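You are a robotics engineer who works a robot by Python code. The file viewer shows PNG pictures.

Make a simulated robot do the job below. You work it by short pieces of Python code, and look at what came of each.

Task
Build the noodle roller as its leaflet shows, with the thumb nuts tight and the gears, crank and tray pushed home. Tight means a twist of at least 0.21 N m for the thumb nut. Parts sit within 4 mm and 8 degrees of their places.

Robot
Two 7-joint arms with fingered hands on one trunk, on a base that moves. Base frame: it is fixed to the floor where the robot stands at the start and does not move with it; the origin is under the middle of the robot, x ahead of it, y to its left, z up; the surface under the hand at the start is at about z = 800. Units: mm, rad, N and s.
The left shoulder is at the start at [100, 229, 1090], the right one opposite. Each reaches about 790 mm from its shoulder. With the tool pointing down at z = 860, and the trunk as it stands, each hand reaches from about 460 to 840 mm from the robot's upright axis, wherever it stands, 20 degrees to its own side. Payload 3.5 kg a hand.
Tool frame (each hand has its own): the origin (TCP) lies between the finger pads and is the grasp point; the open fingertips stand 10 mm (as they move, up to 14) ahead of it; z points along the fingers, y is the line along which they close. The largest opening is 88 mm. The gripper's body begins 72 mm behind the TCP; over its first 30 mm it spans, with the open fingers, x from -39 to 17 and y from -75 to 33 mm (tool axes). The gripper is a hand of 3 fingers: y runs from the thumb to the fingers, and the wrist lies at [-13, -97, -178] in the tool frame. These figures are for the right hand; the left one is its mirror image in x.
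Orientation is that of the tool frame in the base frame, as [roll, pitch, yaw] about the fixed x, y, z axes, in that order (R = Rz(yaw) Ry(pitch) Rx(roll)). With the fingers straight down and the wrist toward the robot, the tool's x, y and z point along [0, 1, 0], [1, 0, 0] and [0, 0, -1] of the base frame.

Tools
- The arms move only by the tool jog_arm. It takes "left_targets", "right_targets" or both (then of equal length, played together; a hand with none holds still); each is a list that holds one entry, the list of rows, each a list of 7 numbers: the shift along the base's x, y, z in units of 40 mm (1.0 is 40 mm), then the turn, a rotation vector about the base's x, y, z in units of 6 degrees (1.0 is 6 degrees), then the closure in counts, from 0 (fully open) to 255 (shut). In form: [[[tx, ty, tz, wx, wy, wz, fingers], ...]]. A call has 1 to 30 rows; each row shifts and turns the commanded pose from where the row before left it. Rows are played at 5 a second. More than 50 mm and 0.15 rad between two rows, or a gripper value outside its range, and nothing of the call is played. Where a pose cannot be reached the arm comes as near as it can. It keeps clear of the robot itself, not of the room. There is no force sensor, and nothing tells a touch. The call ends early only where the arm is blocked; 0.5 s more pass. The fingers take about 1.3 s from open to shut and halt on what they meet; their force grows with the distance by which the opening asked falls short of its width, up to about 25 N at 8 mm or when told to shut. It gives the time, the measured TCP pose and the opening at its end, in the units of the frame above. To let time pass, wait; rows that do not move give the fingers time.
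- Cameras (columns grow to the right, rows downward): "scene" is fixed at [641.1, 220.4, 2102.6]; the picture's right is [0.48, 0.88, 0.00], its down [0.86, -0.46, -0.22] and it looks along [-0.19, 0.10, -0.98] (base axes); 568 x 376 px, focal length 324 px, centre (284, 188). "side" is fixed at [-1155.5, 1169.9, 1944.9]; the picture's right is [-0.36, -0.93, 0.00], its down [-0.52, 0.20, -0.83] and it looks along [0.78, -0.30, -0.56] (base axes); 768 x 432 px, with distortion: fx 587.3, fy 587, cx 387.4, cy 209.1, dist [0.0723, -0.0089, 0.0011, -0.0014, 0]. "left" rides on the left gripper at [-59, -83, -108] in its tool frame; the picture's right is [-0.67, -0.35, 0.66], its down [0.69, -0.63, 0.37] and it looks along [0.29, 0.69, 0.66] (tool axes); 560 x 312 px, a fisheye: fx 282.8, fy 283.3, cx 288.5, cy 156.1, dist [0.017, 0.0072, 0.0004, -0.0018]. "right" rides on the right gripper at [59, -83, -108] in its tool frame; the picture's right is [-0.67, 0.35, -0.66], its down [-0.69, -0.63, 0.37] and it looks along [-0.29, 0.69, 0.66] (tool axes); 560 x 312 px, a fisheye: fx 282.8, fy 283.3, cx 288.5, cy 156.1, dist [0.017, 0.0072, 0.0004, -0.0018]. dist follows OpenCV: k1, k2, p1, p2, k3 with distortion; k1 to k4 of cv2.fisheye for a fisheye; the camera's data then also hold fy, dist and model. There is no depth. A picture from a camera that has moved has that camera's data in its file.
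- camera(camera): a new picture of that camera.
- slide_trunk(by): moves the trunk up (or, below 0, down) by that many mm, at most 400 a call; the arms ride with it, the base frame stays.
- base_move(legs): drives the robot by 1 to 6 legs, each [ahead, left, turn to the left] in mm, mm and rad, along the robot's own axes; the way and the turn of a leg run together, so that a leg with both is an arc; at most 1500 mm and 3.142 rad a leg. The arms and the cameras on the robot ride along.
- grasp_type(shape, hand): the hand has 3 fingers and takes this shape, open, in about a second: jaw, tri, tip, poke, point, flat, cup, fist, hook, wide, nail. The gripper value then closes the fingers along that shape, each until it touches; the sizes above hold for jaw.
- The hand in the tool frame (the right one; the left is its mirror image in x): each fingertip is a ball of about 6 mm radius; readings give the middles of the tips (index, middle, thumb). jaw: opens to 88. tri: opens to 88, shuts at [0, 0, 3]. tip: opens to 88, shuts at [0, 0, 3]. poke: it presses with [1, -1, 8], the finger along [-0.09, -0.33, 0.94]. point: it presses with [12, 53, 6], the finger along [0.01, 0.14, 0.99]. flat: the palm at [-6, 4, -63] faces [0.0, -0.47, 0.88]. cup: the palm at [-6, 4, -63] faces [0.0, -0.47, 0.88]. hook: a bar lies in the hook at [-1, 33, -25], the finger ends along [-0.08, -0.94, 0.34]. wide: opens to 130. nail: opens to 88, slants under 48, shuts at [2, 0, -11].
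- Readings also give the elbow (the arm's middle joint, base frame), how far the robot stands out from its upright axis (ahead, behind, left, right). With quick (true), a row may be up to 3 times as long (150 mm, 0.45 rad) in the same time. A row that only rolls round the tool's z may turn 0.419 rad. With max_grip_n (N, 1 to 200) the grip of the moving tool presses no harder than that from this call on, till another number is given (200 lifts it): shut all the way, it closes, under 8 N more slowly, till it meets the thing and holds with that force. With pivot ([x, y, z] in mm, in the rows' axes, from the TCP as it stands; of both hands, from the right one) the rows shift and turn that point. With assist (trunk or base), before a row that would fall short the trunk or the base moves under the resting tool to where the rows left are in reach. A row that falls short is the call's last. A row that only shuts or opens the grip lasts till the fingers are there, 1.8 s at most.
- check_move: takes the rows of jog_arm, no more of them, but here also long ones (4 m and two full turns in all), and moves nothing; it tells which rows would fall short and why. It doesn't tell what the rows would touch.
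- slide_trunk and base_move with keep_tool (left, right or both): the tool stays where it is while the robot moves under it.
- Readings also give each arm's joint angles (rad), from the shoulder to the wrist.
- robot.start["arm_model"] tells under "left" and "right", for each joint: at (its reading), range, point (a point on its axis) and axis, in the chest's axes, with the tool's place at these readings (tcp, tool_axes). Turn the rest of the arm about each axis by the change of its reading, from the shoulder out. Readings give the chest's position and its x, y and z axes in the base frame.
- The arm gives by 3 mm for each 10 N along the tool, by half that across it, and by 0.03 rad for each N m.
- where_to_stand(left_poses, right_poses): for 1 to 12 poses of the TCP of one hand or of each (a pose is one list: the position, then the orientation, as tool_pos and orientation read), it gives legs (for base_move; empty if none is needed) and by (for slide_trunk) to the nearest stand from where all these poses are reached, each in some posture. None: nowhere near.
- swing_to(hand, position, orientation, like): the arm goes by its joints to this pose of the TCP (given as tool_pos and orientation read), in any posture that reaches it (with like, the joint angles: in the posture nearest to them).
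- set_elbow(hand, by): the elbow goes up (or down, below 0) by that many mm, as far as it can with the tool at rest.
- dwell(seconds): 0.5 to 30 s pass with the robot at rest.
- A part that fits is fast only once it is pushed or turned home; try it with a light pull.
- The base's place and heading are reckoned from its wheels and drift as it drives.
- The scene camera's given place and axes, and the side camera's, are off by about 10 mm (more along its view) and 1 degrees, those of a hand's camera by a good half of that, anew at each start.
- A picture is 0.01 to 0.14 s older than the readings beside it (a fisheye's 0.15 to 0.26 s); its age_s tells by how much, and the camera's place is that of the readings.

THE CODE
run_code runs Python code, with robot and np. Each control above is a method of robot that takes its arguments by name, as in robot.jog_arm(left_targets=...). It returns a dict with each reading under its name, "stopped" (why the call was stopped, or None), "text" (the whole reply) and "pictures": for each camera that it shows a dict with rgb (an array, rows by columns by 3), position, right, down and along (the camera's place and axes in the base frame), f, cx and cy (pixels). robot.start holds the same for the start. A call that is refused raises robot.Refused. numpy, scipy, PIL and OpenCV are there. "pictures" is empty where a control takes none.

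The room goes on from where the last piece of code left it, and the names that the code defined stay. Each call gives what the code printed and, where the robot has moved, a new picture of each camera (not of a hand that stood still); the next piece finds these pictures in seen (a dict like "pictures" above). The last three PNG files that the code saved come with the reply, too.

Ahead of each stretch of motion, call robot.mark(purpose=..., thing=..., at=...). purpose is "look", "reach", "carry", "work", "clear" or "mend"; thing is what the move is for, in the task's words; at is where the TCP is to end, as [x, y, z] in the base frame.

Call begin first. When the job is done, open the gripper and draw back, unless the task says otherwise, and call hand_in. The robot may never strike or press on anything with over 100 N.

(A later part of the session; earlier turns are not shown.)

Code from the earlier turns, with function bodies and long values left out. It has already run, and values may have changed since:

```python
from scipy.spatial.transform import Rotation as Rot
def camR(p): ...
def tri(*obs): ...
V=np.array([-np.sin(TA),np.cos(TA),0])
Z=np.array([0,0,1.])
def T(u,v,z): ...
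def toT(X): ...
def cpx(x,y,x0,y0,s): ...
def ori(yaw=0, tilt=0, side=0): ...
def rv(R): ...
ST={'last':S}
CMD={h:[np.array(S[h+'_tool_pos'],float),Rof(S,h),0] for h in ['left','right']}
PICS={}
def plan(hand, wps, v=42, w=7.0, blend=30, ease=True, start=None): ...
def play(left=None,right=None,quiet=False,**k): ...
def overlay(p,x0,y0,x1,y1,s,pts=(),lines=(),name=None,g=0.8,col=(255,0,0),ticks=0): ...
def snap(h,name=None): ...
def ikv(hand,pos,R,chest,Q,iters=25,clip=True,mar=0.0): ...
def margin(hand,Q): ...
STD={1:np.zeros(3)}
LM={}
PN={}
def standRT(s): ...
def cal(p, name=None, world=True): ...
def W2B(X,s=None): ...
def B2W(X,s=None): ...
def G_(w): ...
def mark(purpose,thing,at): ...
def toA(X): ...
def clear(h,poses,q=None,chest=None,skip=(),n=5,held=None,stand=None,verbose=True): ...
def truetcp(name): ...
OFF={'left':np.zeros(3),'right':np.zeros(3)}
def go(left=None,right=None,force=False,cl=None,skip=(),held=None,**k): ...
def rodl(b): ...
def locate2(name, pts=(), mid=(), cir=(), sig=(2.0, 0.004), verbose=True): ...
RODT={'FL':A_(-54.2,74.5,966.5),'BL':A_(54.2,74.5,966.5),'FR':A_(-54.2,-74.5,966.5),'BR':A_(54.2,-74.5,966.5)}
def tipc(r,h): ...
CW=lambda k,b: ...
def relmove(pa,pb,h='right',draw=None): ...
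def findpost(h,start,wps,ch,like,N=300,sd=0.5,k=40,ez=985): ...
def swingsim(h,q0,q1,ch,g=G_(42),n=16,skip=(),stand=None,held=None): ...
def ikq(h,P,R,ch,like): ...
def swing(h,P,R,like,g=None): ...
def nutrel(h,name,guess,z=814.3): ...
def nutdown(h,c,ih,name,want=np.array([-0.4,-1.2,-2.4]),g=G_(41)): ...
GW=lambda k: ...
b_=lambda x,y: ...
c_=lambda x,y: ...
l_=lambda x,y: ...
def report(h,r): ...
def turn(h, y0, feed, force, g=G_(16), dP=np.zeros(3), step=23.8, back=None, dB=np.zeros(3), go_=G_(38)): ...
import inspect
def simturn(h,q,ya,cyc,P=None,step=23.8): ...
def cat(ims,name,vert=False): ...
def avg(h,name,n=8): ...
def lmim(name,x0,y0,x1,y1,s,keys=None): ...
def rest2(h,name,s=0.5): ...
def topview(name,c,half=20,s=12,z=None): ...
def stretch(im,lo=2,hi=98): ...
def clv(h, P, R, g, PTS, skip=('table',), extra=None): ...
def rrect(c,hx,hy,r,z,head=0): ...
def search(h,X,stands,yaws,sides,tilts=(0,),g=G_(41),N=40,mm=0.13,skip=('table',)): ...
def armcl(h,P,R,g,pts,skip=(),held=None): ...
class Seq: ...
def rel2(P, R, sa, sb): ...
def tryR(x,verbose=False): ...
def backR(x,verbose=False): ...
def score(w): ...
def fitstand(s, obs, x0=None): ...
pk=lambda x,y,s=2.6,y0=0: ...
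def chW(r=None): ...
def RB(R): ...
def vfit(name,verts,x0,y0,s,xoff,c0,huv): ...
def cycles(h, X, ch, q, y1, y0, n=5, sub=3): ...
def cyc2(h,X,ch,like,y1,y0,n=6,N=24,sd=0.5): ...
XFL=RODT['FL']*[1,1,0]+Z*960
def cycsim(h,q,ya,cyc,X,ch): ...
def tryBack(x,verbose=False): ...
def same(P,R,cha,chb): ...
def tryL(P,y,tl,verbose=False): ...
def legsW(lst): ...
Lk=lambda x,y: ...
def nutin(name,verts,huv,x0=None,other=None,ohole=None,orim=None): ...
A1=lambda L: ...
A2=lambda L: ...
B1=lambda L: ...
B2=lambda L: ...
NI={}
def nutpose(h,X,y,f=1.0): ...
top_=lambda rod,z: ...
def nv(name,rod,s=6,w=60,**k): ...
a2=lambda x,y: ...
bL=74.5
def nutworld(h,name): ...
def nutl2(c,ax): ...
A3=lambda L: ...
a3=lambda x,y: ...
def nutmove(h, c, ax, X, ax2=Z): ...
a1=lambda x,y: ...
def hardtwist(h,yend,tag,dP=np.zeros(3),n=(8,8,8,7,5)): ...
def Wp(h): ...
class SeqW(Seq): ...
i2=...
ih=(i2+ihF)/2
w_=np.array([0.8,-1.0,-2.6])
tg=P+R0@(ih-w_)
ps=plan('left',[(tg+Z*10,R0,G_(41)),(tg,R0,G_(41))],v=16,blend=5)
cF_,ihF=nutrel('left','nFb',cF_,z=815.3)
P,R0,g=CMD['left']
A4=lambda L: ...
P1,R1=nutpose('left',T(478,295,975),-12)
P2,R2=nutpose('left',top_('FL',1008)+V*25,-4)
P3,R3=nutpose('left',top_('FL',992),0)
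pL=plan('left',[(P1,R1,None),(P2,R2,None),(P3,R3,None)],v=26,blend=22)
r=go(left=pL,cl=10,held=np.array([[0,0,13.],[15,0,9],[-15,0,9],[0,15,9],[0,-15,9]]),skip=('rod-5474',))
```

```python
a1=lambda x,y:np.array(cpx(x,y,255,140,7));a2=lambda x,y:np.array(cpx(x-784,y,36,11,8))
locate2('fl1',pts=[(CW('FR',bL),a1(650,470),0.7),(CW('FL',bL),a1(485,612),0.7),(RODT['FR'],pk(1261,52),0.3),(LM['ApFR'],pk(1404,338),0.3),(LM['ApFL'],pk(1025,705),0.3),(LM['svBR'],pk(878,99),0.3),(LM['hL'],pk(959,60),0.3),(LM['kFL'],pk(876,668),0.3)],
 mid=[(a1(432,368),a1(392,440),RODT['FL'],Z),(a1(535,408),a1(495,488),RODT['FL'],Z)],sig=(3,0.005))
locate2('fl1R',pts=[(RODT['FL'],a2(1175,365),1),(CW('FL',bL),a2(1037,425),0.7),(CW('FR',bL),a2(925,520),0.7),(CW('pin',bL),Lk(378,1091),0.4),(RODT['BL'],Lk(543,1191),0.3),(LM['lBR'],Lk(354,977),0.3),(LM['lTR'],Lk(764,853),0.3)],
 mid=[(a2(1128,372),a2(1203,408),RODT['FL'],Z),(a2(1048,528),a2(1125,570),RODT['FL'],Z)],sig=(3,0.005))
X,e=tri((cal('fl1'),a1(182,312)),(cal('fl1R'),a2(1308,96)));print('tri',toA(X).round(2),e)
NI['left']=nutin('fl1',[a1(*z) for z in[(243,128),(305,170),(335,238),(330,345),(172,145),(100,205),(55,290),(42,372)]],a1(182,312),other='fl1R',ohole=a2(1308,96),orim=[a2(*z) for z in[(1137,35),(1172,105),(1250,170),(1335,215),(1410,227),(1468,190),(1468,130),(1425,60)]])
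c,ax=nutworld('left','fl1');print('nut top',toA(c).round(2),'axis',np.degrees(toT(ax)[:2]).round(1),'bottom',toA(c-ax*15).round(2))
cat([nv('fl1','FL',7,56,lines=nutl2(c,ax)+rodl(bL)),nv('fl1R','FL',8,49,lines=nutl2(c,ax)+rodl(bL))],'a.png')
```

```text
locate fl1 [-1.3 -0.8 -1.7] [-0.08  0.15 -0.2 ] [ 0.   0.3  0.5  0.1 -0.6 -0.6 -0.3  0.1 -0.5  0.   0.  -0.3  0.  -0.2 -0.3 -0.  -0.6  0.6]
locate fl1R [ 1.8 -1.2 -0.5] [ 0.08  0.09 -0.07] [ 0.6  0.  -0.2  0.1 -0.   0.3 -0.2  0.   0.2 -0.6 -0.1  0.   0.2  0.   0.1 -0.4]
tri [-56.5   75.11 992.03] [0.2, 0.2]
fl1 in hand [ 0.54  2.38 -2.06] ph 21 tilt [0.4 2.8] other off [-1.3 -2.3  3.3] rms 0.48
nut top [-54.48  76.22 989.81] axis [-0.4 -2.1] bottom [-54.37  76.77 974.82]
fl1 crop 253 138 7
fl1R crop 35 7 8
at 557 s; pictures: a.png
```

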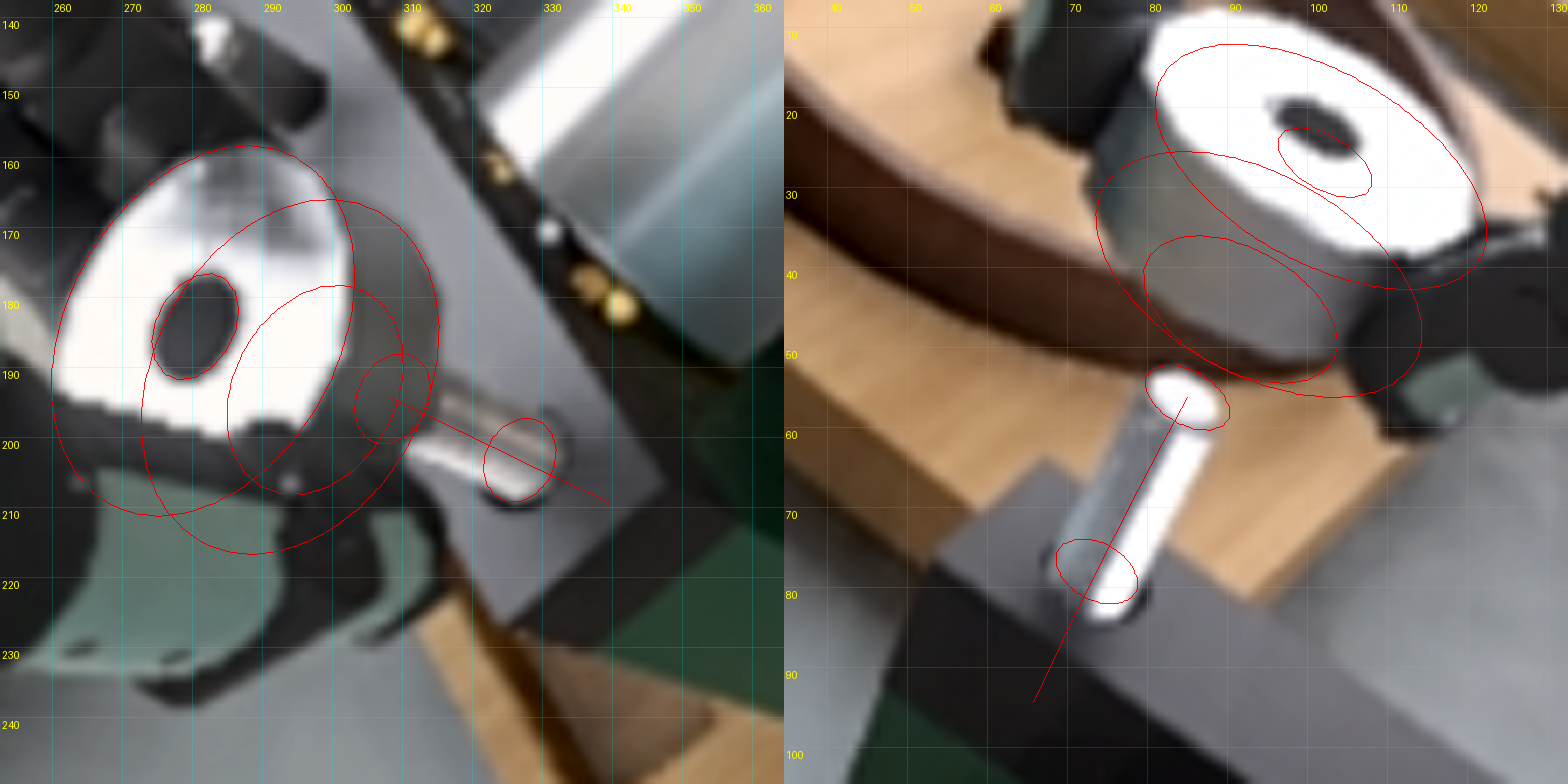

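```python
src=inspect.getsource(nutin).replace('def nutin(name,verts,huv,x0=None,','def nutin(name,verts,huv,so=4,').replace('x[6:9]/4','x[6:9]/so');exec(src)
NI['left']=nutin('fl1',[a1(*z) for z in[(243,128),(305,170),(335,238),(330,345),(172,145),(100,205),(55,290),(42,372)]],a1(182,312),so=0.2,other='fl1R',ohole=a2(1308,96),orim=[a2(*z) for z in[(1137,35),(1172,105),(1250,170),(1335,215),(1410,227),(1468,190),(1468,130),(1425,60)]])
c,ax=nutworld('left','fl1');print('nut top',toA(c).round(2),'axis',np.degrees(toT(ax)[:2]).round(1))
ax_=ax*0.6+Z*0.4;ax_/=np.linalg.norm(ax_)
P2,R2=nutmove('left',c,ax_,top_('FL',983.3))
go(left=plan('left',[(P2,R2,None)],v=4.5,w=2,ease=False))
rest2('left','fl2');snap('right','fl2R');avg('left','fl2',5);avg('right','fl2R',5);PN['fl2R']=PN['fl1R'];PN['fl2']=PN['fl1']
c,ax=nutworld('left','fl2');print(toA(c).round(2))
cat([nv('fl2','FL',7,56),nv('fl2R','FL',8,49)],'a.png')
```

```text
fl1 in hand [-0.41  0.45 -4.25] ph 22 tilt [1.2 2.6] other off [0.1 0.1 0.1] rms 0.57
nut top [-56.45  75.31 991.99] axis [ 0.4 -1.9]
left ok rows 3 min margin 0.58 j6 row 0 err 0.0 camgap 102 max dq 0.05 elbow zmin 1029 end elb [ 241.  461. 1029.] q [ 0.84  0.2  -0.76  1.84  0.98 -2.24  1.84]
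  clear: [('rod-5474', (4, 'thumb', 2)), ('capL', (25, 'fing', 2)), ('rollF', (37, 'fing', 2)), ('rollF2', (38, 'fing', 2))]
t 557.7 stopped None base [-95.9, 197.7, 0.333] chest [-100.9, 190.5, 1227.9]
left T [436.4 195.7 979.9] err [ 0.7 -3.2 -0.2] rot err [0.03 0.2  0.07] w 21.1 elb [ 248.  463. 1039.] q [ 0.88  0.22 -0.8   1.84  1.02 -2.24  1.9 ]
left settled [438.8 200.  980.1] err [ 0.6 -2.5  0.1] [ 0.07  0.3  -0.01]
[-54.34  73.41 982.98]
fl2 crop 242 139 7
fl2R crop 35 7 8
at 558 s; pictures: scene, left, side, a.png
```

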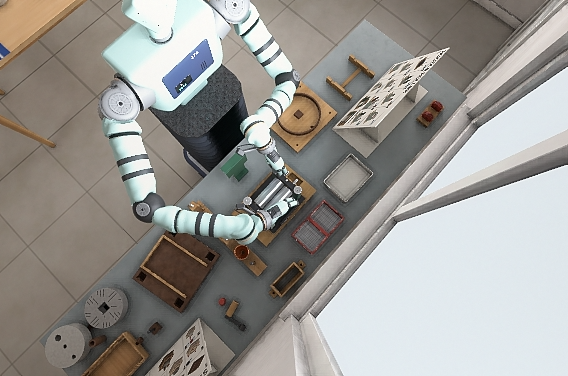

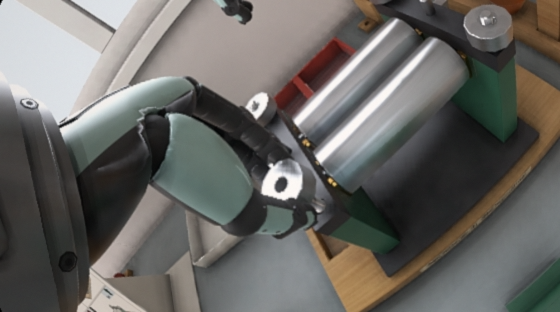

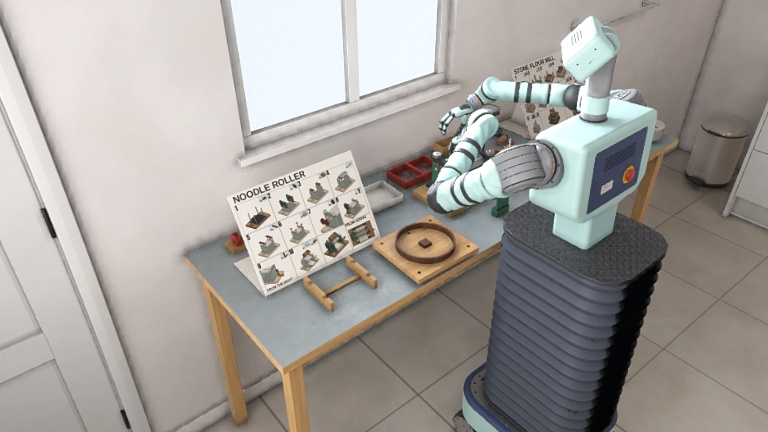

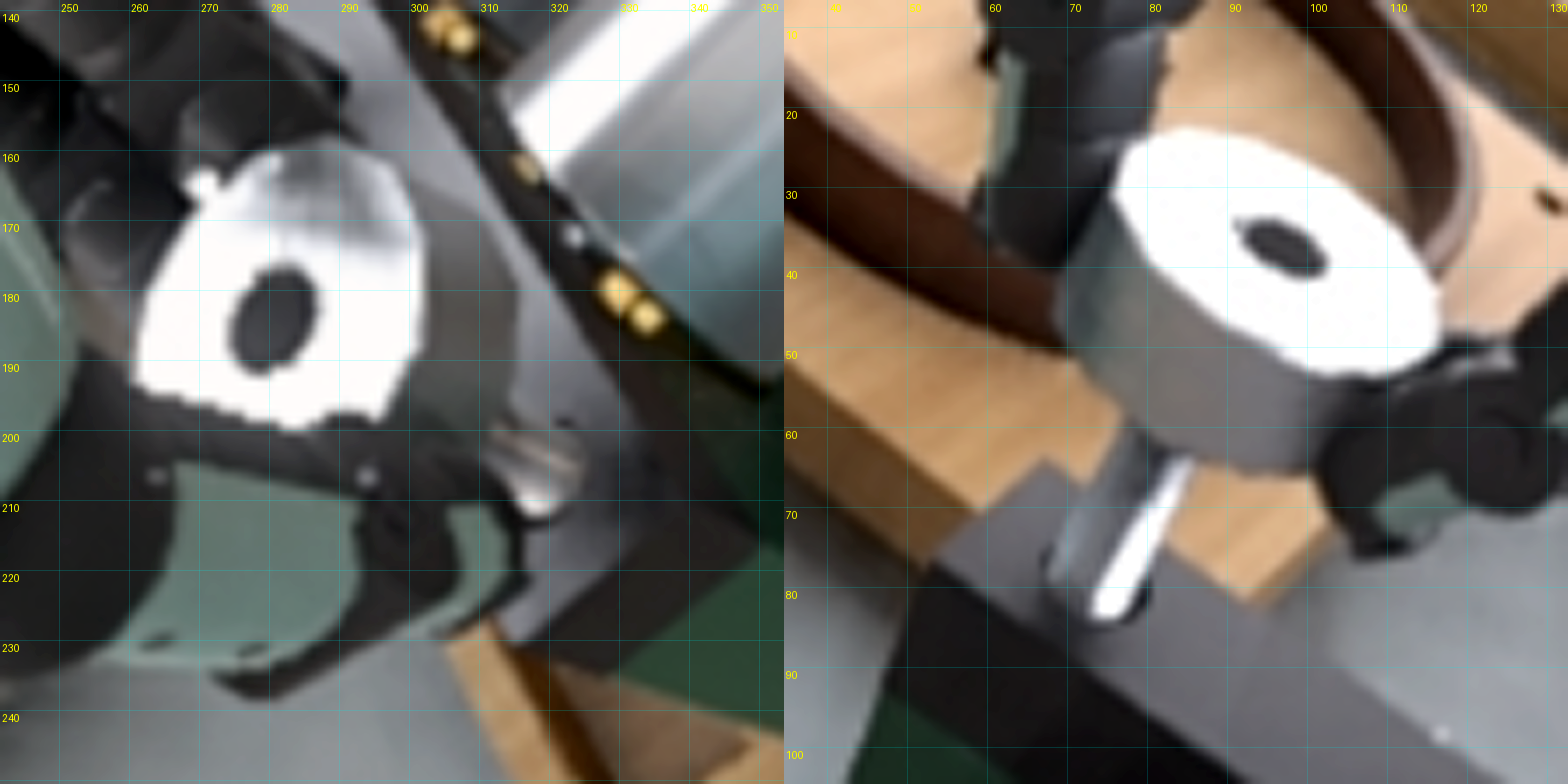

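```python
a1=lambda x,y:np.array(cpx(x,y,242,139,7));a2=lambda x,y:np.array(cpx(x-784,y,35,7,8))
def relocate(n1,n0,h):
    # carry the located pose of picture n0 over to the nearby picture n1 by feature tracking
    x=relmove(PICS[n0],PICS[n1],h);p0=cal(n0);Pt=truetcp(n0)[0];D=Rot.from_rotvec(x[3:]).as_matrix()
    pos=Pt+x[:3]+D@(p0['position']-Pt);M=camR(p0)@D.T
    PN.pop(n1,None);p1=cal(n1);Rs=standRT(PICS[n1]['stand'])[0]
    PN[n1]=np.r_[Rs.T@(pos-p1['position']),Rs.T@rv(camR(p1).T@M)];print('PN',toT(PN[n1][:3]).round(1),np.degrees(PN[n1][3:]).round(2))
relocate('fl2R','fl1R','right');relocate('fl2','fl1','left')
X,e=tri((cal('fl2'),a1(273,320)),(cal('fl2R'),a2(1284,248)));print('tri',toA(X).round(2),e)
c,ax=nutworld('left','fl2');print(toA(c).round(2),np.degrees(toT(ax)[:2]).round(1))
cat([nv('fl2','FL',7,56,lines=nutl2(X,ax)+rodl(bL),pts=[CW('FR',bL),CW('FL',bL)]),nv('fl2R','FL',8,49,lines=nutl2(X,ax)+rodl(bL))],'a.png')
```

```text
n 110 med res 0.06 dP [-0.01  0.12  0.04] drot [-0.01  0.01  0.01] sd 0.004
PN [ 1.8 -1.2 -0.4] [ 0.09  0.08 -0.08]
n 78 med res 0.18 dP [ 3.27 -1.94 -8.89] drot [-1.35 -0.13  0.07] sd 0.022
PN [-0.2 -1.  -1.8] [-0.15  0.21 -0.3 ]
tri [-53.26  73.32 983.18] [0.2, 0.2]
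[-53.21  73.44 983.11] [ 0.3 -0.6]
fl2 crop 243 140 7
fl2R crop 35 7 8
at 558 s; pictures: a.png
```

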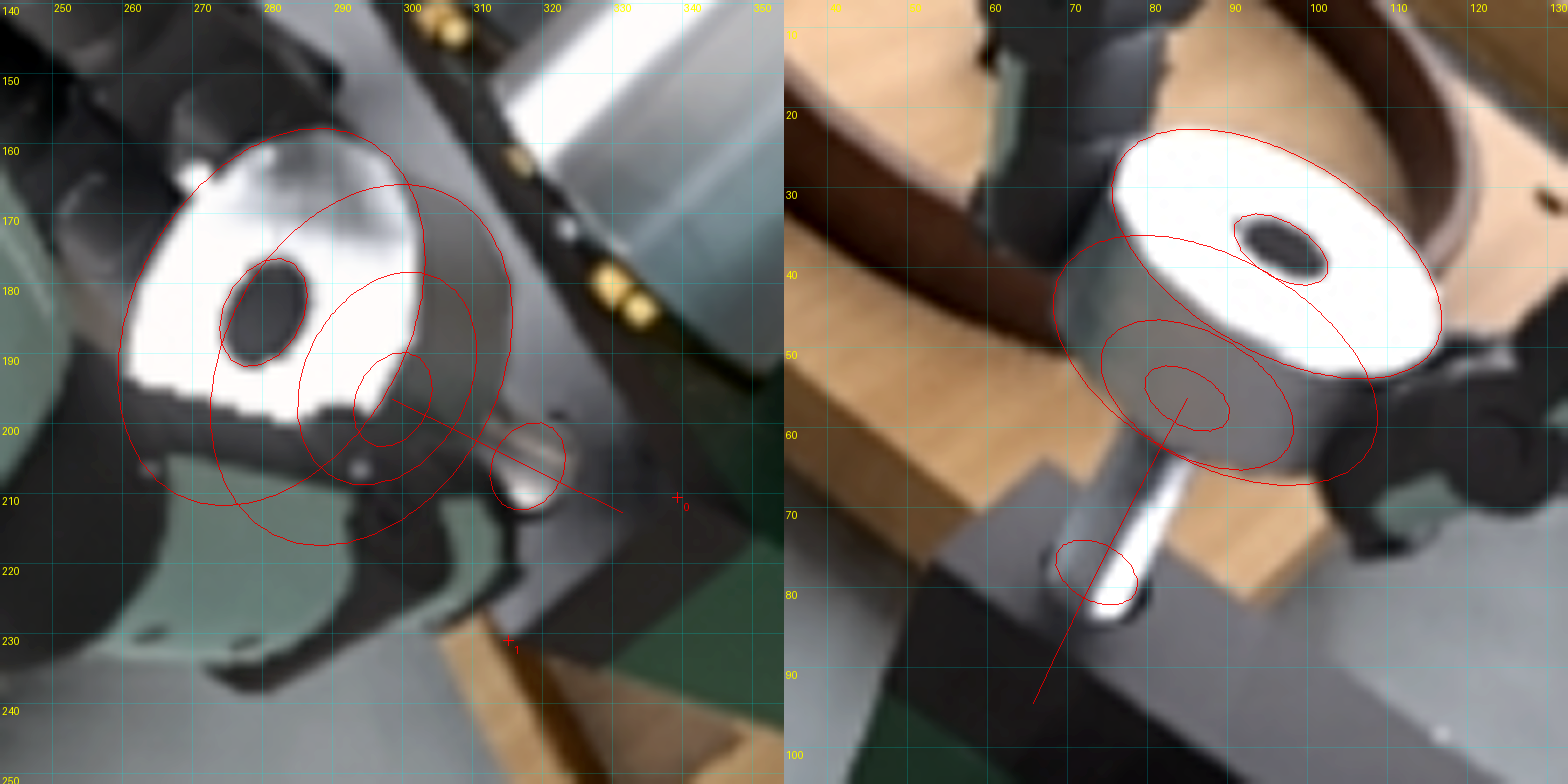

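```python
P,R,g=CMD['left'];Rv=RB(ori(0));P=P+T(-1.0,0.9,0)
ps=[(P-Z*0.5,R,g),(P-Z*2.5,R,g),(P-Z*5.5,R,g),(P-Z*9,R,g)]+plan('left',[(P-Z*17.0,Rv,g)],start=[P-Z*9,R,g],v=3.5,ease=False)
r=play(left=ps);print(r['left_fingertips'])
rest2('left','fl3');snap('right','fl3R');PN['fl3R']=PN['fl2R'];PN['fl3']=PN['fl2']
c,ax=nutworld('left','fl3');print(toA(c).round(2))
cat([nv('fl3','FL',7,56),nv('fl3R','FL',8,49)],'a.png')
chw=chW()
for y1,y0 in((15,-145),(20,-145),(15,-150),(10,-135)): print(y1,y0,cycsim('left',r['left_joint angles'],0,[(0,y0)]+[(y1,y0)]*10,XFL,chw)[:4])
```

```text
t 560.4 stopped None base [-95.9, 197.7, 0.333] chest [-101.2, 191.9, 1229.1]
left T [434.5 196.5 963.3] err [-0.2 -3.4  0.2] rot err [-0.23  0.09  0.18] w 21.2 elb [ 246.  465. 1036.] q [ 0.87  0.22 -0.83  1.8   1.   -2.22  1.88]
[[-4.4, 16.8, 2.5], [8.6, 15.4, 3.0], [0.4, -19.5, 3.3]]
left settled [438.2 200.7 963.4] err [ 1.  -2.7  0.3] [-0.16  0.16  0.03]
[-53.78  74.01 966.37]
fl3 crop 224 129 7
fl3R crop 36 7 8
15 -145 (np.float64(-0.42), 66, np.float64(0.1), array([ 1.49,  0.33, -1.45,  0.92,  2.76, -1.74, -1.24]))
20 -145 (np.float64(0.11), 66, np.float64(0.1), array([ 1.49,  0.32, -1.43,  0.92,  2.75, -1.75, -1.23]))
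15 -150 (np.float64(0.07), 66, np.float64(16.2), array([ 1.49,  0.28, -1.42,  0.85,  2.78, -1.84, -1.27]))
10 -135 (np.float64(0.18), 66, np.float64(0.1), array([ 1.47,  0.4 , -1.44,  1.04,  2.68, -1.57, -1.14]))
at 561 s; pictures: scene, left, side, a.png
```

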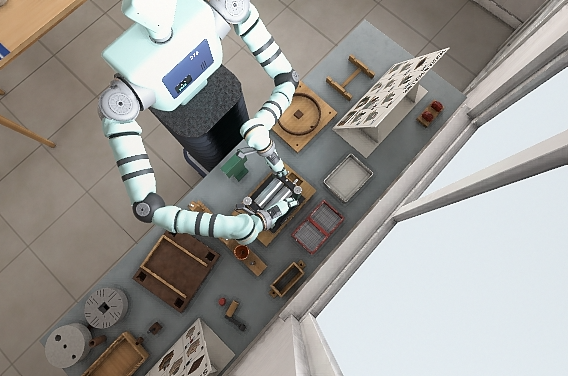

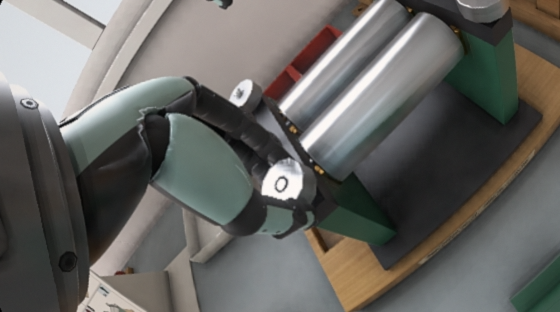

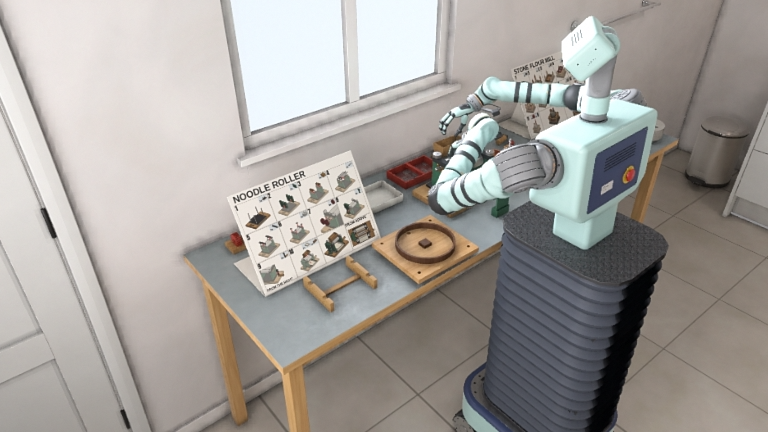

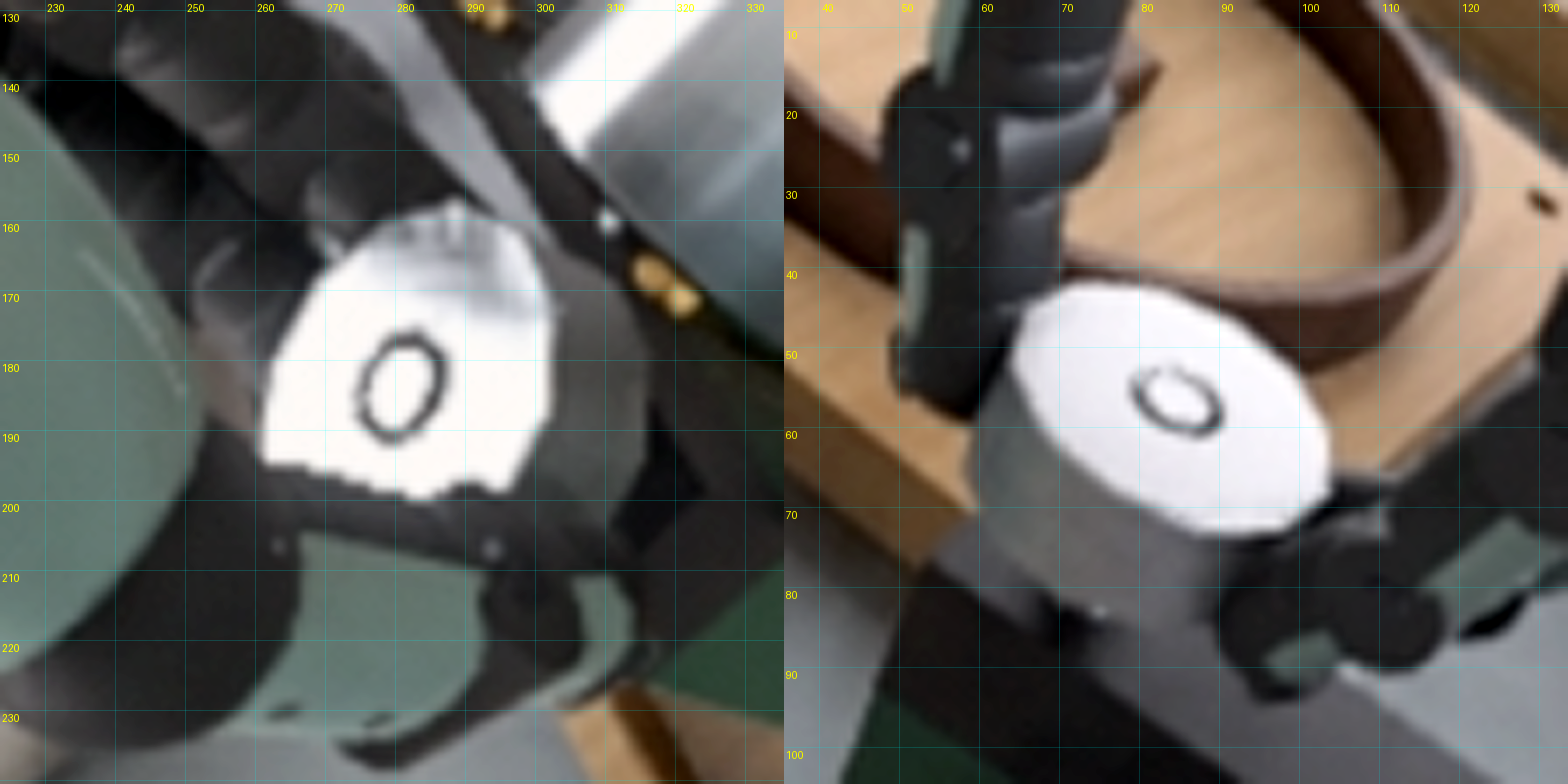

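```python
def cycinfo(h,q,ya,cyc,X,ch):
    Q=np.array(q,float)[None]
    for back,y0 in cyc:
        QQ=[]
        for y in np.r_[np.linspace(ya,back,int(abs(ya-back)/6)+1),np.linspace(back,y0,int(abs(y0-back)/6)+1)]:
            Q,e,pts=ikv(h,X,ori(y),ch,Q,4,False);QQ.append(Q[0])
        QQ=np.array(QQ);M,J=margin(h,QQ);ya=y0;print('  ',back,y0,'marg %.2f j%d'%(M.min(),J[M.argmin()]),'q6max %.2f'%QQ[:,5].max(),'q4min %.2f'%QQ[:,3].min(),'dq %.2f'%np.abs(np.diff(QQ,axis=0)).max(),QQ[-1].round(2))
for y1,y0 in((20,-140),(25,-135),(10,-140)):
    cycinfo('left',r['left_joint angles'],0,[(0,y0)]+[(y1,y0)]*9,XFL,chw)
```

```text
0 -140 marg 0.51 j5 q6max -1.39 q4min 0.97 dq 0.15 [ 1.23  0.24 -0.87  0.97  2.36 -2.05 -0.89]
   20 -140 marg 0.33 j6 q6max -1.28 q4min 0.97 dq 0.16 [ 1.26  0.27 -0.95  0.97  2.4  -1.99 -0.93]
   20 -140 marg 0.42 j5 q6max -1.19 q4min 0.97 dq 0.17 [ 1.29  0.29 -1.01  0.97  2.44 -1.94 -0.96]
   20 -140 marg 0.39 j5 q6max -1.11 q4min 0.97 dq 0.18 [ 1.32  0.3  -1.07  0.97  2.47 -1.9  -0.99]
   20 -140 marg 0.36 j5 q6max -1.02 q4min 0.97 dq 0.19 [ 1.34  0.32 -1.13  0.97  2.51 -1.86 -1.02]
   20 -140 marg 0.32 j5 q6max -0.94 q4min 0.97 dq 0.20 [ 1.36  0.33 -1.18  0.97  2.54 -1.82 -1.05]
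   20 -140 marg 0.28 j5 q6max -0.84 q4min 0.97 dq 0.22 [ 1.39  0.34 -1.24  0.97  2.58 -1.78 -1.08]
   20 -140 marg 0.25 j5 q6max -0.74 q4min 0.97 dq 0.24 [ 1.41  0.35 -1.29  0.98  2.62 -1.75 -1.11]
   20 -140 marg 0.21 j5 q6max -0.61 q4min 0.98 dq 0.27 [ 1.44  0.36 -1.35  0.98  2.66 -1.71 -1.14]
   20 -140 marg 0.16 j5 q6max -0.44 q4min 0.98 dq 0.33 [ 1.47  0.36 -1.4   0.98  2.7  -1.68 -1.17]
   0 -135 marg 0.55 j5 q6max -1.39 q4min 1.03 dq 0.15 [ 1.21  0.27 -0.86  1.03  2.31 -1.98 -0.83]
   25 -135 marg 0.22 j6 q6max -1.28 q4min 1.03 dq 0.16 [ 1.24  0.3  -0.94  1.03  2.36 -1.92 -0.87]
   25 -135 marg 0.32 j6 q6max -1.19 q4min 1.03 dq 0.17 [ 1.27  0.32 -1.01  1.03  2.39 -1.87 -0.91]
   25 -135 marg 0.29 j7 q6max -1.11 q4min 1.03 dq 0.18 [ 1.29  0.34 -1.06  1.03  2.43 -1.82 -0.93]
   25 -135 marg 0.27 j7 q6max -1.04 q4min 1.03 dq 0.19 [ 1.32  0.35 -1.11  1.03  2.46 -1.78 -0.96]
   25 -135 marg 0.26 j7 q6max -0.96 q4min 1.03 dq 0.20 [ 1.34  0.36 -1.16  1.03  2.49 -1.75 -0.99]
   25 -135 marg 0.25 j7 q6max -0.87 q4min 1.03 dq 0.21 [ 1.37  0.37 -1.22  1.03  2.53 -1.71 -1.02]
   25 -135 marg 0.25 j7 q6max -0.78 q4min 1.03 dq 0.23 [ 1.39  0.38 -1.27  1.04  2.56 -1.67 -1.05]
   25 -135 marg 0.25 j7 q6max -0.66 q4min 1.04 dq 0.25 [ 1.42  0.39 -1.33  1.04  2.6  -1.64 -1.08]
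   25 -135 marg 0.22 j5 q6max -0.51 q4min 1.04 dq 0.29 [ 1.45  0.4  -1.38  1.04  2.64 -1.6  -1.11]
   0 -140 marg 0.51 j5 q6max -1.39 q4min 0.97 dq 0.15 [ 1.23  0.24 -0.87  0.97  2.36 -2.05 -0.89]
   10 -140 marg 0.47 j5 q6max -1.29 q4min 0.97 dq 0.16 [ 1.26  0.27 -0.94  0.97  2.4  -2.   -0.92]
   10 -140 marg 0.43 j5 q6max -1.20 q4min 0.97 dq 0.16 [ 1.29  0.29 -1.01  0.97  2.43 -1.95 -0.96]
   10 -140 marg 0.39 j5 q6max -1.11 q4min 0.97 dq 0.17 [ 1.31  0.3  -1.07  0.97  2.47 -1.9  -0.99]
   10 -140 marg 0.36 j5 q6max -1.02 q4min 0.97 dq 0.18 [ 1.34  0.32 -1.13  0.97  2.51 -1.86 -1.02]
   10 -140 marg 0.32 j5 q6max -0.93 q4min 0.97 dq 0.20 [ 1.36  0.33 -1.18  0.97  2.54 -1.82 -1.05]
   10 -140 marg 0.28 j5 q6max -0.83 q4min 0.97 dq 0.21 [ 1.39  0.34 -1.24  0.97  2.58 -1.78 -1.08]
   10 -140 marg 0.24 j5 q6max -0.71 q4min 0.97 dq 0.23 [ 1.42  0.35 -1.3   0.98  2.62 -1.74 -1.11]
   10 -140 marg 0.20 j5 q6max -0.57 q4min 0.98 dq 0.27 [ 1.45  0.36 -1.36  0.98  2.66 -1.7  -1.15]
   10 -140 marg 0.16 j5 q6max -0.39 q4min 0.98 dq 0.35 [ 1.47  0.36 -1.41  0.98  2.71 -1.67 -1.18]
at 561 s; pictures: none, as the robot has not moved
```

```python
mark('work','thumb nut',CMD['left'][0]-Z*5);ST['yaw']=0-np.degrees(STD[5][2])
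d,r=turn('left',-153,1.1,10,g=255,dP=T(0.2,0.3,0),step=20);tot=153
rest2('left','fl4');snap('right','fl4R');PN['fl4R']=PN['fl2R']
cat([nv('fl4','FL',7,56),nv('fl4R','FL',8,49)],'a.png')
```

```text
t 563.0 err [-0.2 -4.   1.7] rz -0.10 w 22.7 tips x [-3.2  9.2  0.5] (array([0.1, 0.3]), 18.3) q [ 1.29  0.19 -0.88  0.87  2.47 -2.24 -0.99] None
left settled [437.3 200.3 963.3] err [-0.1 -3.4  1.3] [-0.47 -0.09 -0.32]
fl4 crop 225 131 7
fl4R crop 37 7 8
at 563 s; pictures: scene, left, side, a.png
```

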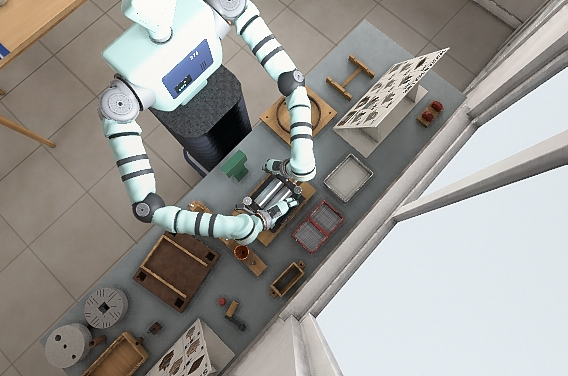

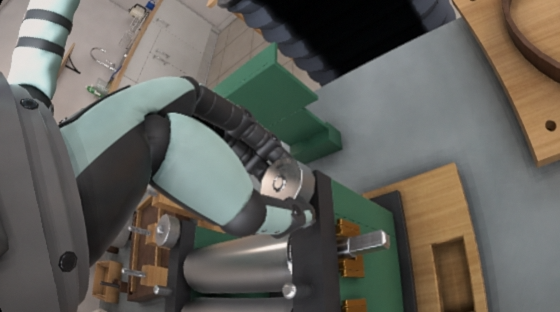

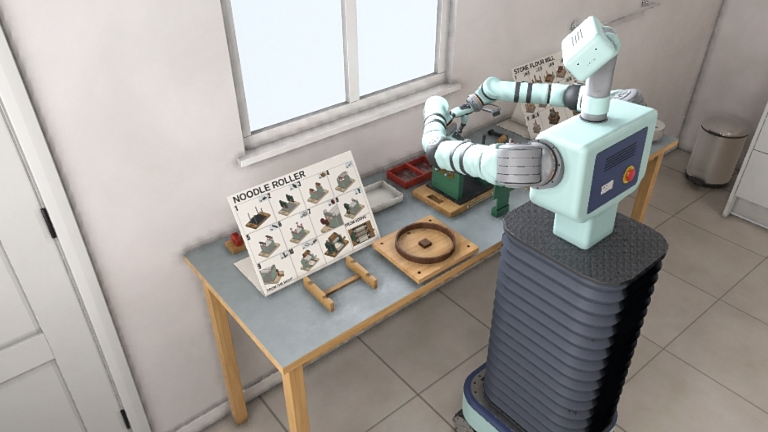

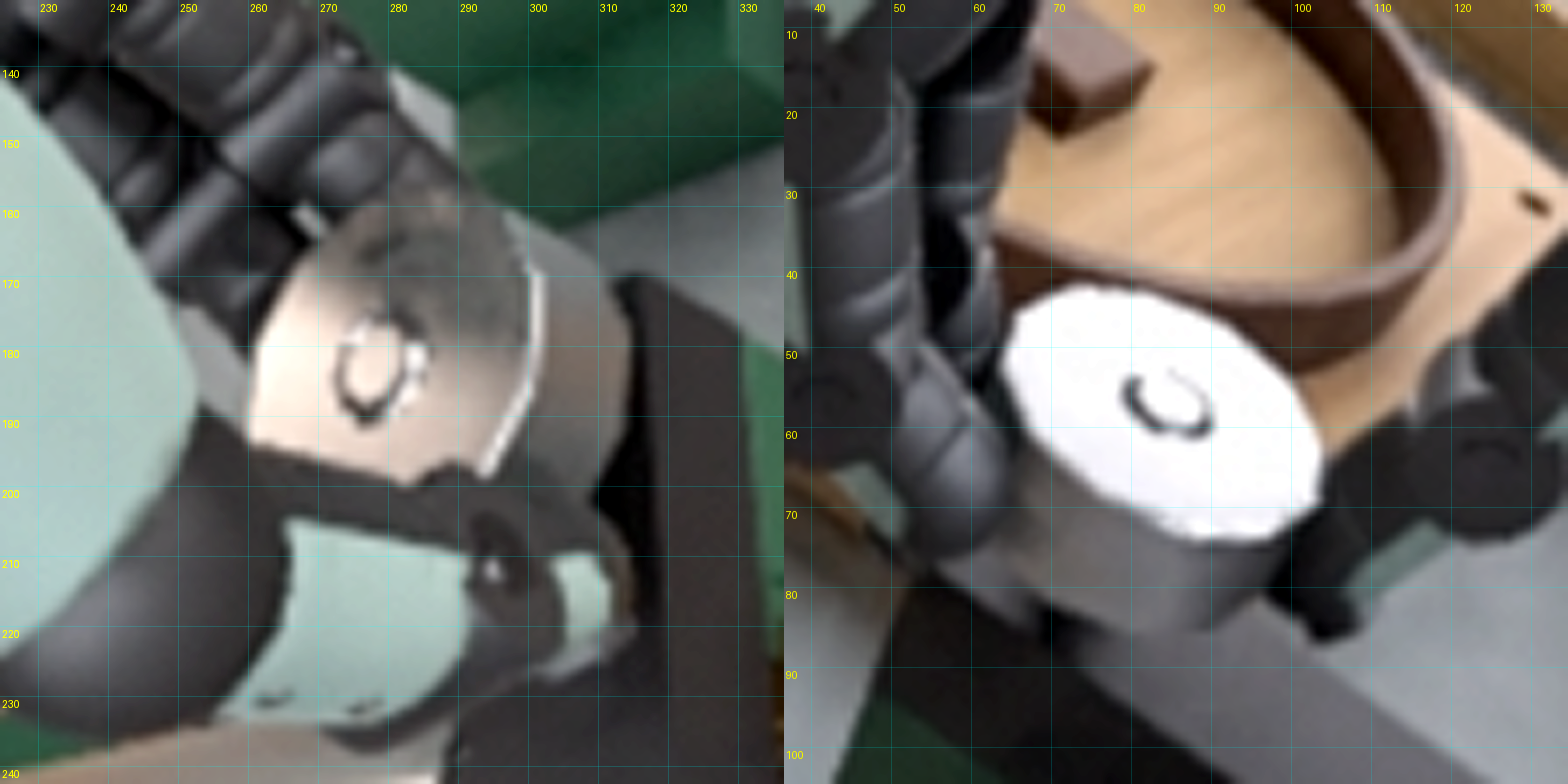

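```python
for k in range(4):
    d,r=turn('left',-153,0.5,12,back=19);tot+=172;print(tot,'d',round(d,1))
    if d>4.5 or r['stopped']: break
rest2('left','fl5');snap('right','fl5R');PN['fl5R']=PN['fl2R']
cat([nv('fl5','FL',7,56),nv('fl5R','FL',8,49)],'a.png')
cycinfo('left',r['left_joint angles'],-153,[(19,-153)]*5,XFL,chW())
```

```text
t 569.1 err [ 0.4 -2.5 -0.1] rz 0.01 w 26.9 tips x [-6.4  9.6  0.7] (array([0.9, 1. ]), 18.8) q [ 1.32  0.22 -0.98  0.87  2.52 -2.17 -1.04] None
325 d -1.1
t 575.1 err [ 0.9 -2.4  0.8] rz -0.11 w 23.8 tips x [-4.8  8.7  0.7] (array([-0.1,  1.5]), 18.7) q [ 1.33  0.22 -1.01  0.87  2.54 -2.14 -1.06] None
497 d -0.8
t 580.9 err [ 0.3 -2.6  0.6] rz -0.22 w 24.8 tips x [-4.1  8.5  0.7] (array([-0.2,  1.1]), 18.3) q [ 1.35  0.23 -1.05  0.86  2.55 -2.11 -1.09] None
669 d -0.5
t 586.6 err [ 0.9 -3.2 -1.3] rz 0.07 w 24.4 tips x [-5.4 10.2 -0.2] (array([1. , 1.1]), 18.5) q [ 1.35  0.24 -1.08  0.87  2.57 -2.09 -1.1 ] None
841 d 0.6
left settled [437.7 201.3 959.6] err [ 0.4 -2.4 -0.4] [-0.27 -0.09 -0.03]
fl5 crop 219 129 7
fl5R crop 37 6 8
   19 -153 marg 0.26 j5 q6max -1.04 q4min 0.83 dq 0.19 [ 1.38  0.23 -1.14  0.83  2.6  -2.07 -1.14]
   19 -153 marg 0.23 j5 q6max -0.95 q4min 0.83 dq 0.20 [ 1.4   0.24 -1.19  0.83  2.64 -2.03 -1.17]
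   19 -153 marg 0.19 j5 q6max -0.85 q4min 0.83 dq 0.21 [ 1.43  0.25 -1.24  0.83  2.67 -2.   -1.2 ]
   19 -153 marg 0.16 j5 q6max -0.75 q4min 0.83 dq 0.23 [ 1.45  0.26 -1.3   0.83  2.71 -1.96 -1.23]
   19 -153 marg 0.12 j5 q6max -0.61 q4min 0.83 dq 0.27 [ 1.47  0.27 -1.35  0.84  2.74 -1.93 -1.25]
at 587 s; pictures: scene, left, side, a.png
```

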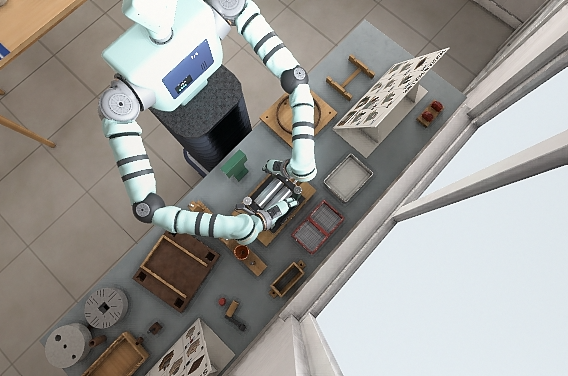

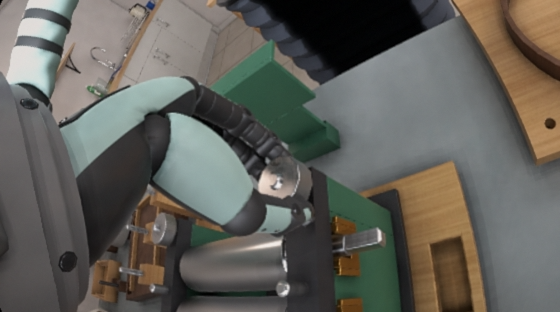

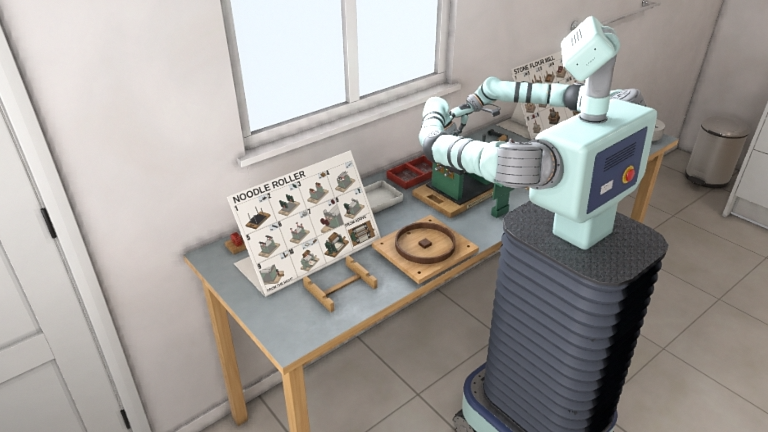

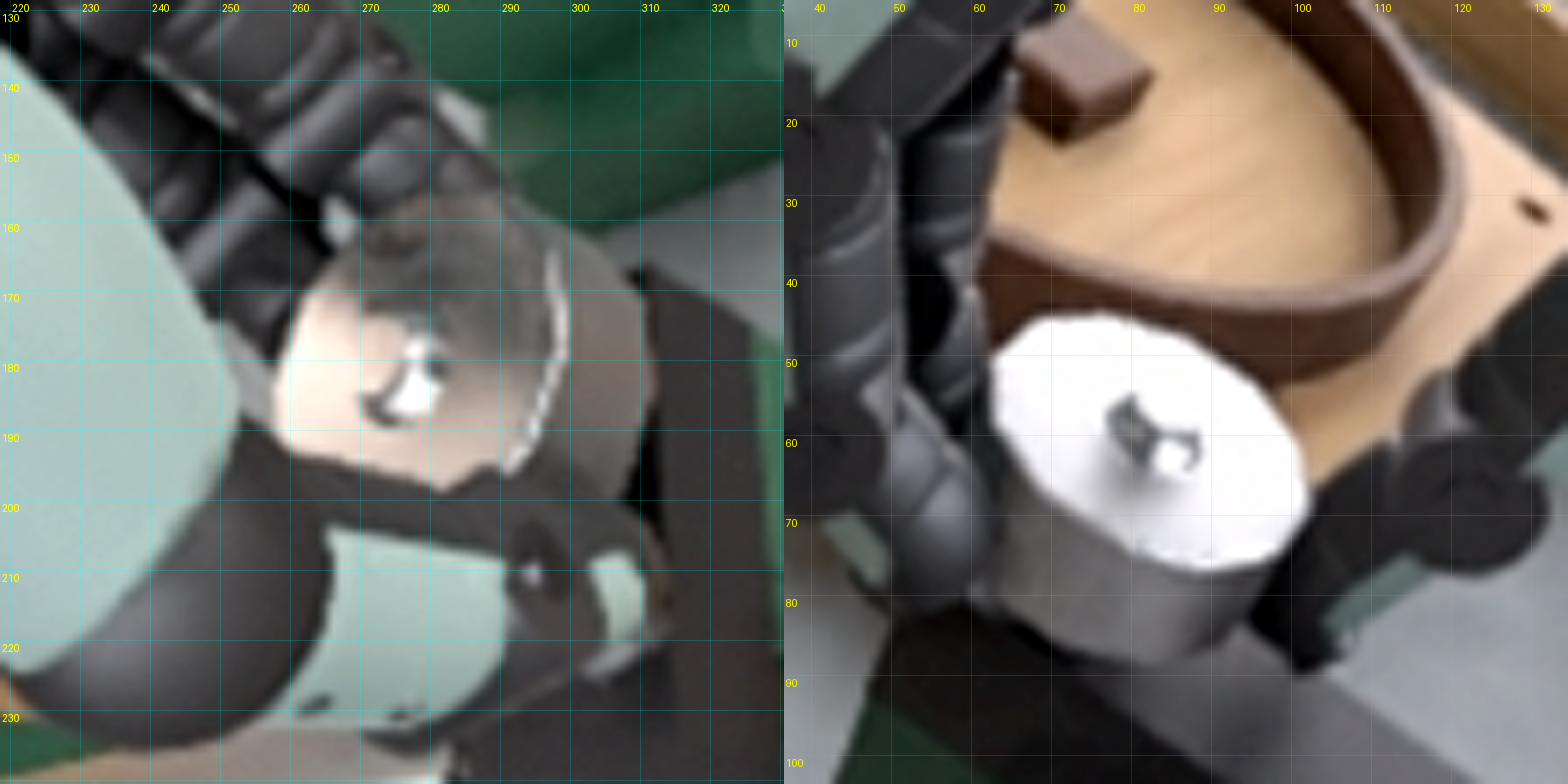

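```python
for k in range(4):
    d,r=turn('left',-153,0.3,12,back=19);tot+=172;print(tot,'d',round(d,1))
    if d>4.5 or r['stopped']: break
if d<=4.5: d,r=turn('left',-95,0,15,back=19,step=19);print(d)
snap('left','fl6');snap('right','fl6R');PN['fl6R']=PN['fl2R']
cat([nv('fl6','FL',7,56),nv('fl6R','FL',8,49)],'a.png')
```

```text
t 592.8 err [ 0.5 -3.5 -1.3] rz -0.16 w 25.0 tips x [-5.4 10.   0.8] (array([1.5, 0.5]), 19.2) q [ 1.36  0.24 -1.1   0.87  2.58 -2.07 -1.12] None
1013 d -0.5
t 598.5 err [-0.9 -4.1 -2.1] rz -0.28 w 23.7 tips x [-5.  10.1  0.8] (array([ 1.3, -0.1]), 18.7) q [ 1.38  0.25 -1.14  0.86  2.6  -2.05 -1.14] None
1185 d -0.3
t 604.4 err [-0.2 -2.2 -0.3] rz -0.34 w 21.7 tips x [-4.9  7.8 -1.4] (array([-0.3,  0.5]), 18.2) q [ 1.39  0.25 -1.16  0.85  2.62 -2.04 -1.15] None
1357 d 0.8
t 610.3 err [ 0.8 -3.9  0.3] rz -0.16 w 23.9 tips x [-5.5  7.8  0.6] (array([ 0.1, -0.4]), 18.8) q [ 1.4   0.26 -1.19  0.87  2.63 -2.01 -1.17] None
1529 d -1.5
t 615.6 err [-1.  -2.2  0. ] rz 0.11 w 23.4 tips x [-5.5 10.2 -4. ] (array([2.2, 1. ]), 18.3) q [ 1.3   0.61 -1.26  1.5   2.05 -1.08 -0.39] None
4.35
fl6 crop 218 128 7
fl6R crop 36 7 8
at 616 s; pictures: scene, left, side, a.png
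```

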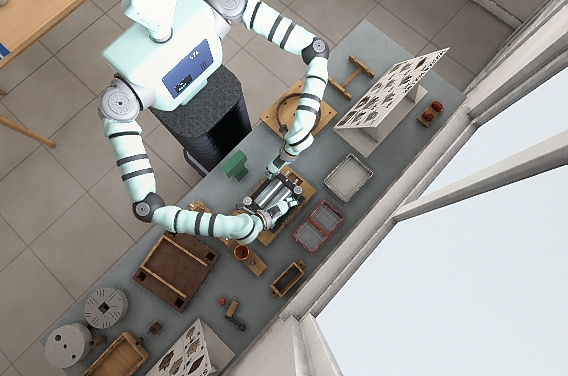

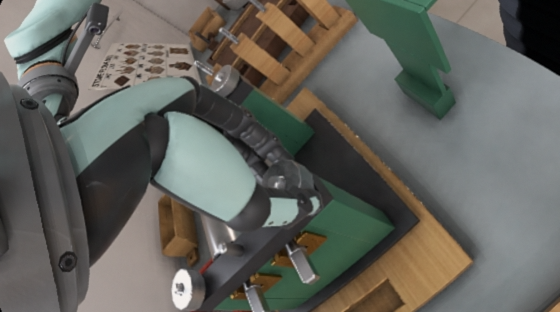

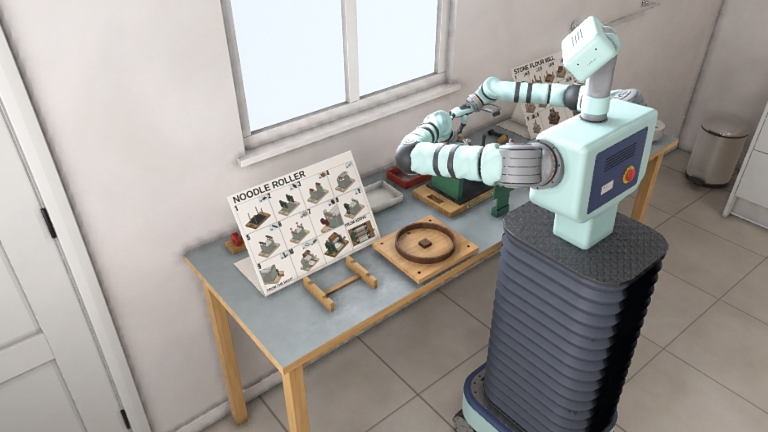

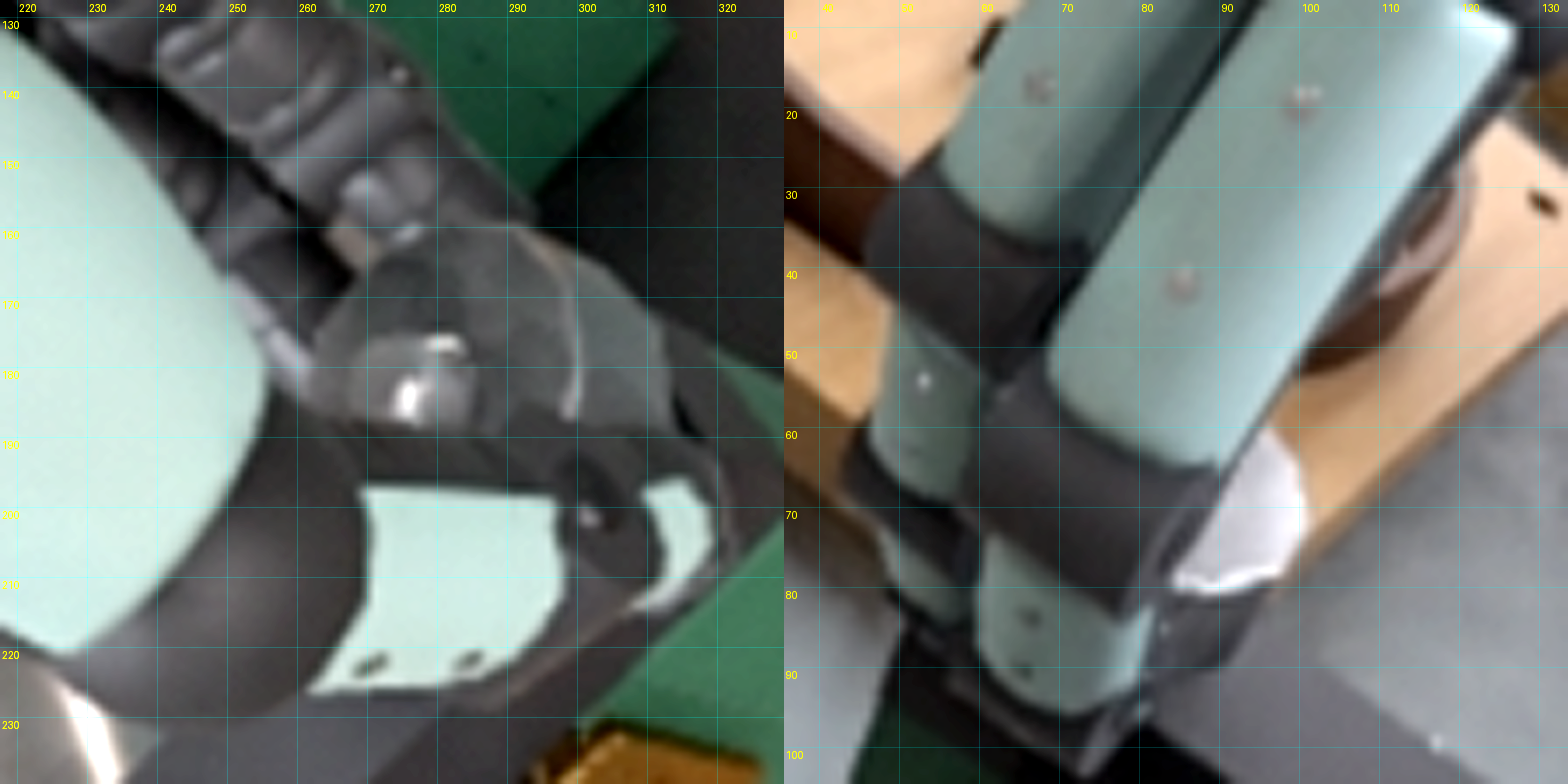

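```python
ST['yaw']=-95
hardtwist('left',-136,'flt')
snap('right','flt2R');PN['flt2R']=PN['fl2R']
cFL=top_('FL',961.2)
cat([stretch(topview(n,cFL,s=13)) for n in('fl6','flt1','flt2')],'a.png')
cat([stretch(topview(n,cFL,s=13)) for n in('fl6R','flt2R')],'b.png')
```

```text
t 619.8 err [ 2.7 -4.6  1.1] rz 0.20 w 19.3 tips x [-0.1 10.  -7. ] (array([-0.2, -0.1]), 17.9) q [ 1.34  0.38 -1.18  1.06  2.5  -1.73 -0.99] None
d 9.95 [[-0.1, 17.8, 3.5], [10.0, 14.6, 2.5], [-7.0, -16.7, 2.5]]
t 621.3 err [ 0.3 -2.8 -0.3] rz -0.03 w 40.6 tips x [-5.1  8.3 -1.4] (array([ 1.8, -0.1]), 26.9) q [ 1.35  0.38 -1.18  1.06  2.5  -1.74 -1.  ] None
n 101 med res 0.37 dP [ 1.92 -2.66 -0.3 ] drot [-0.27  0.44  2.54] sd 0.05
at 621 s; pictures: scene, left, side, a.png, b.png
```

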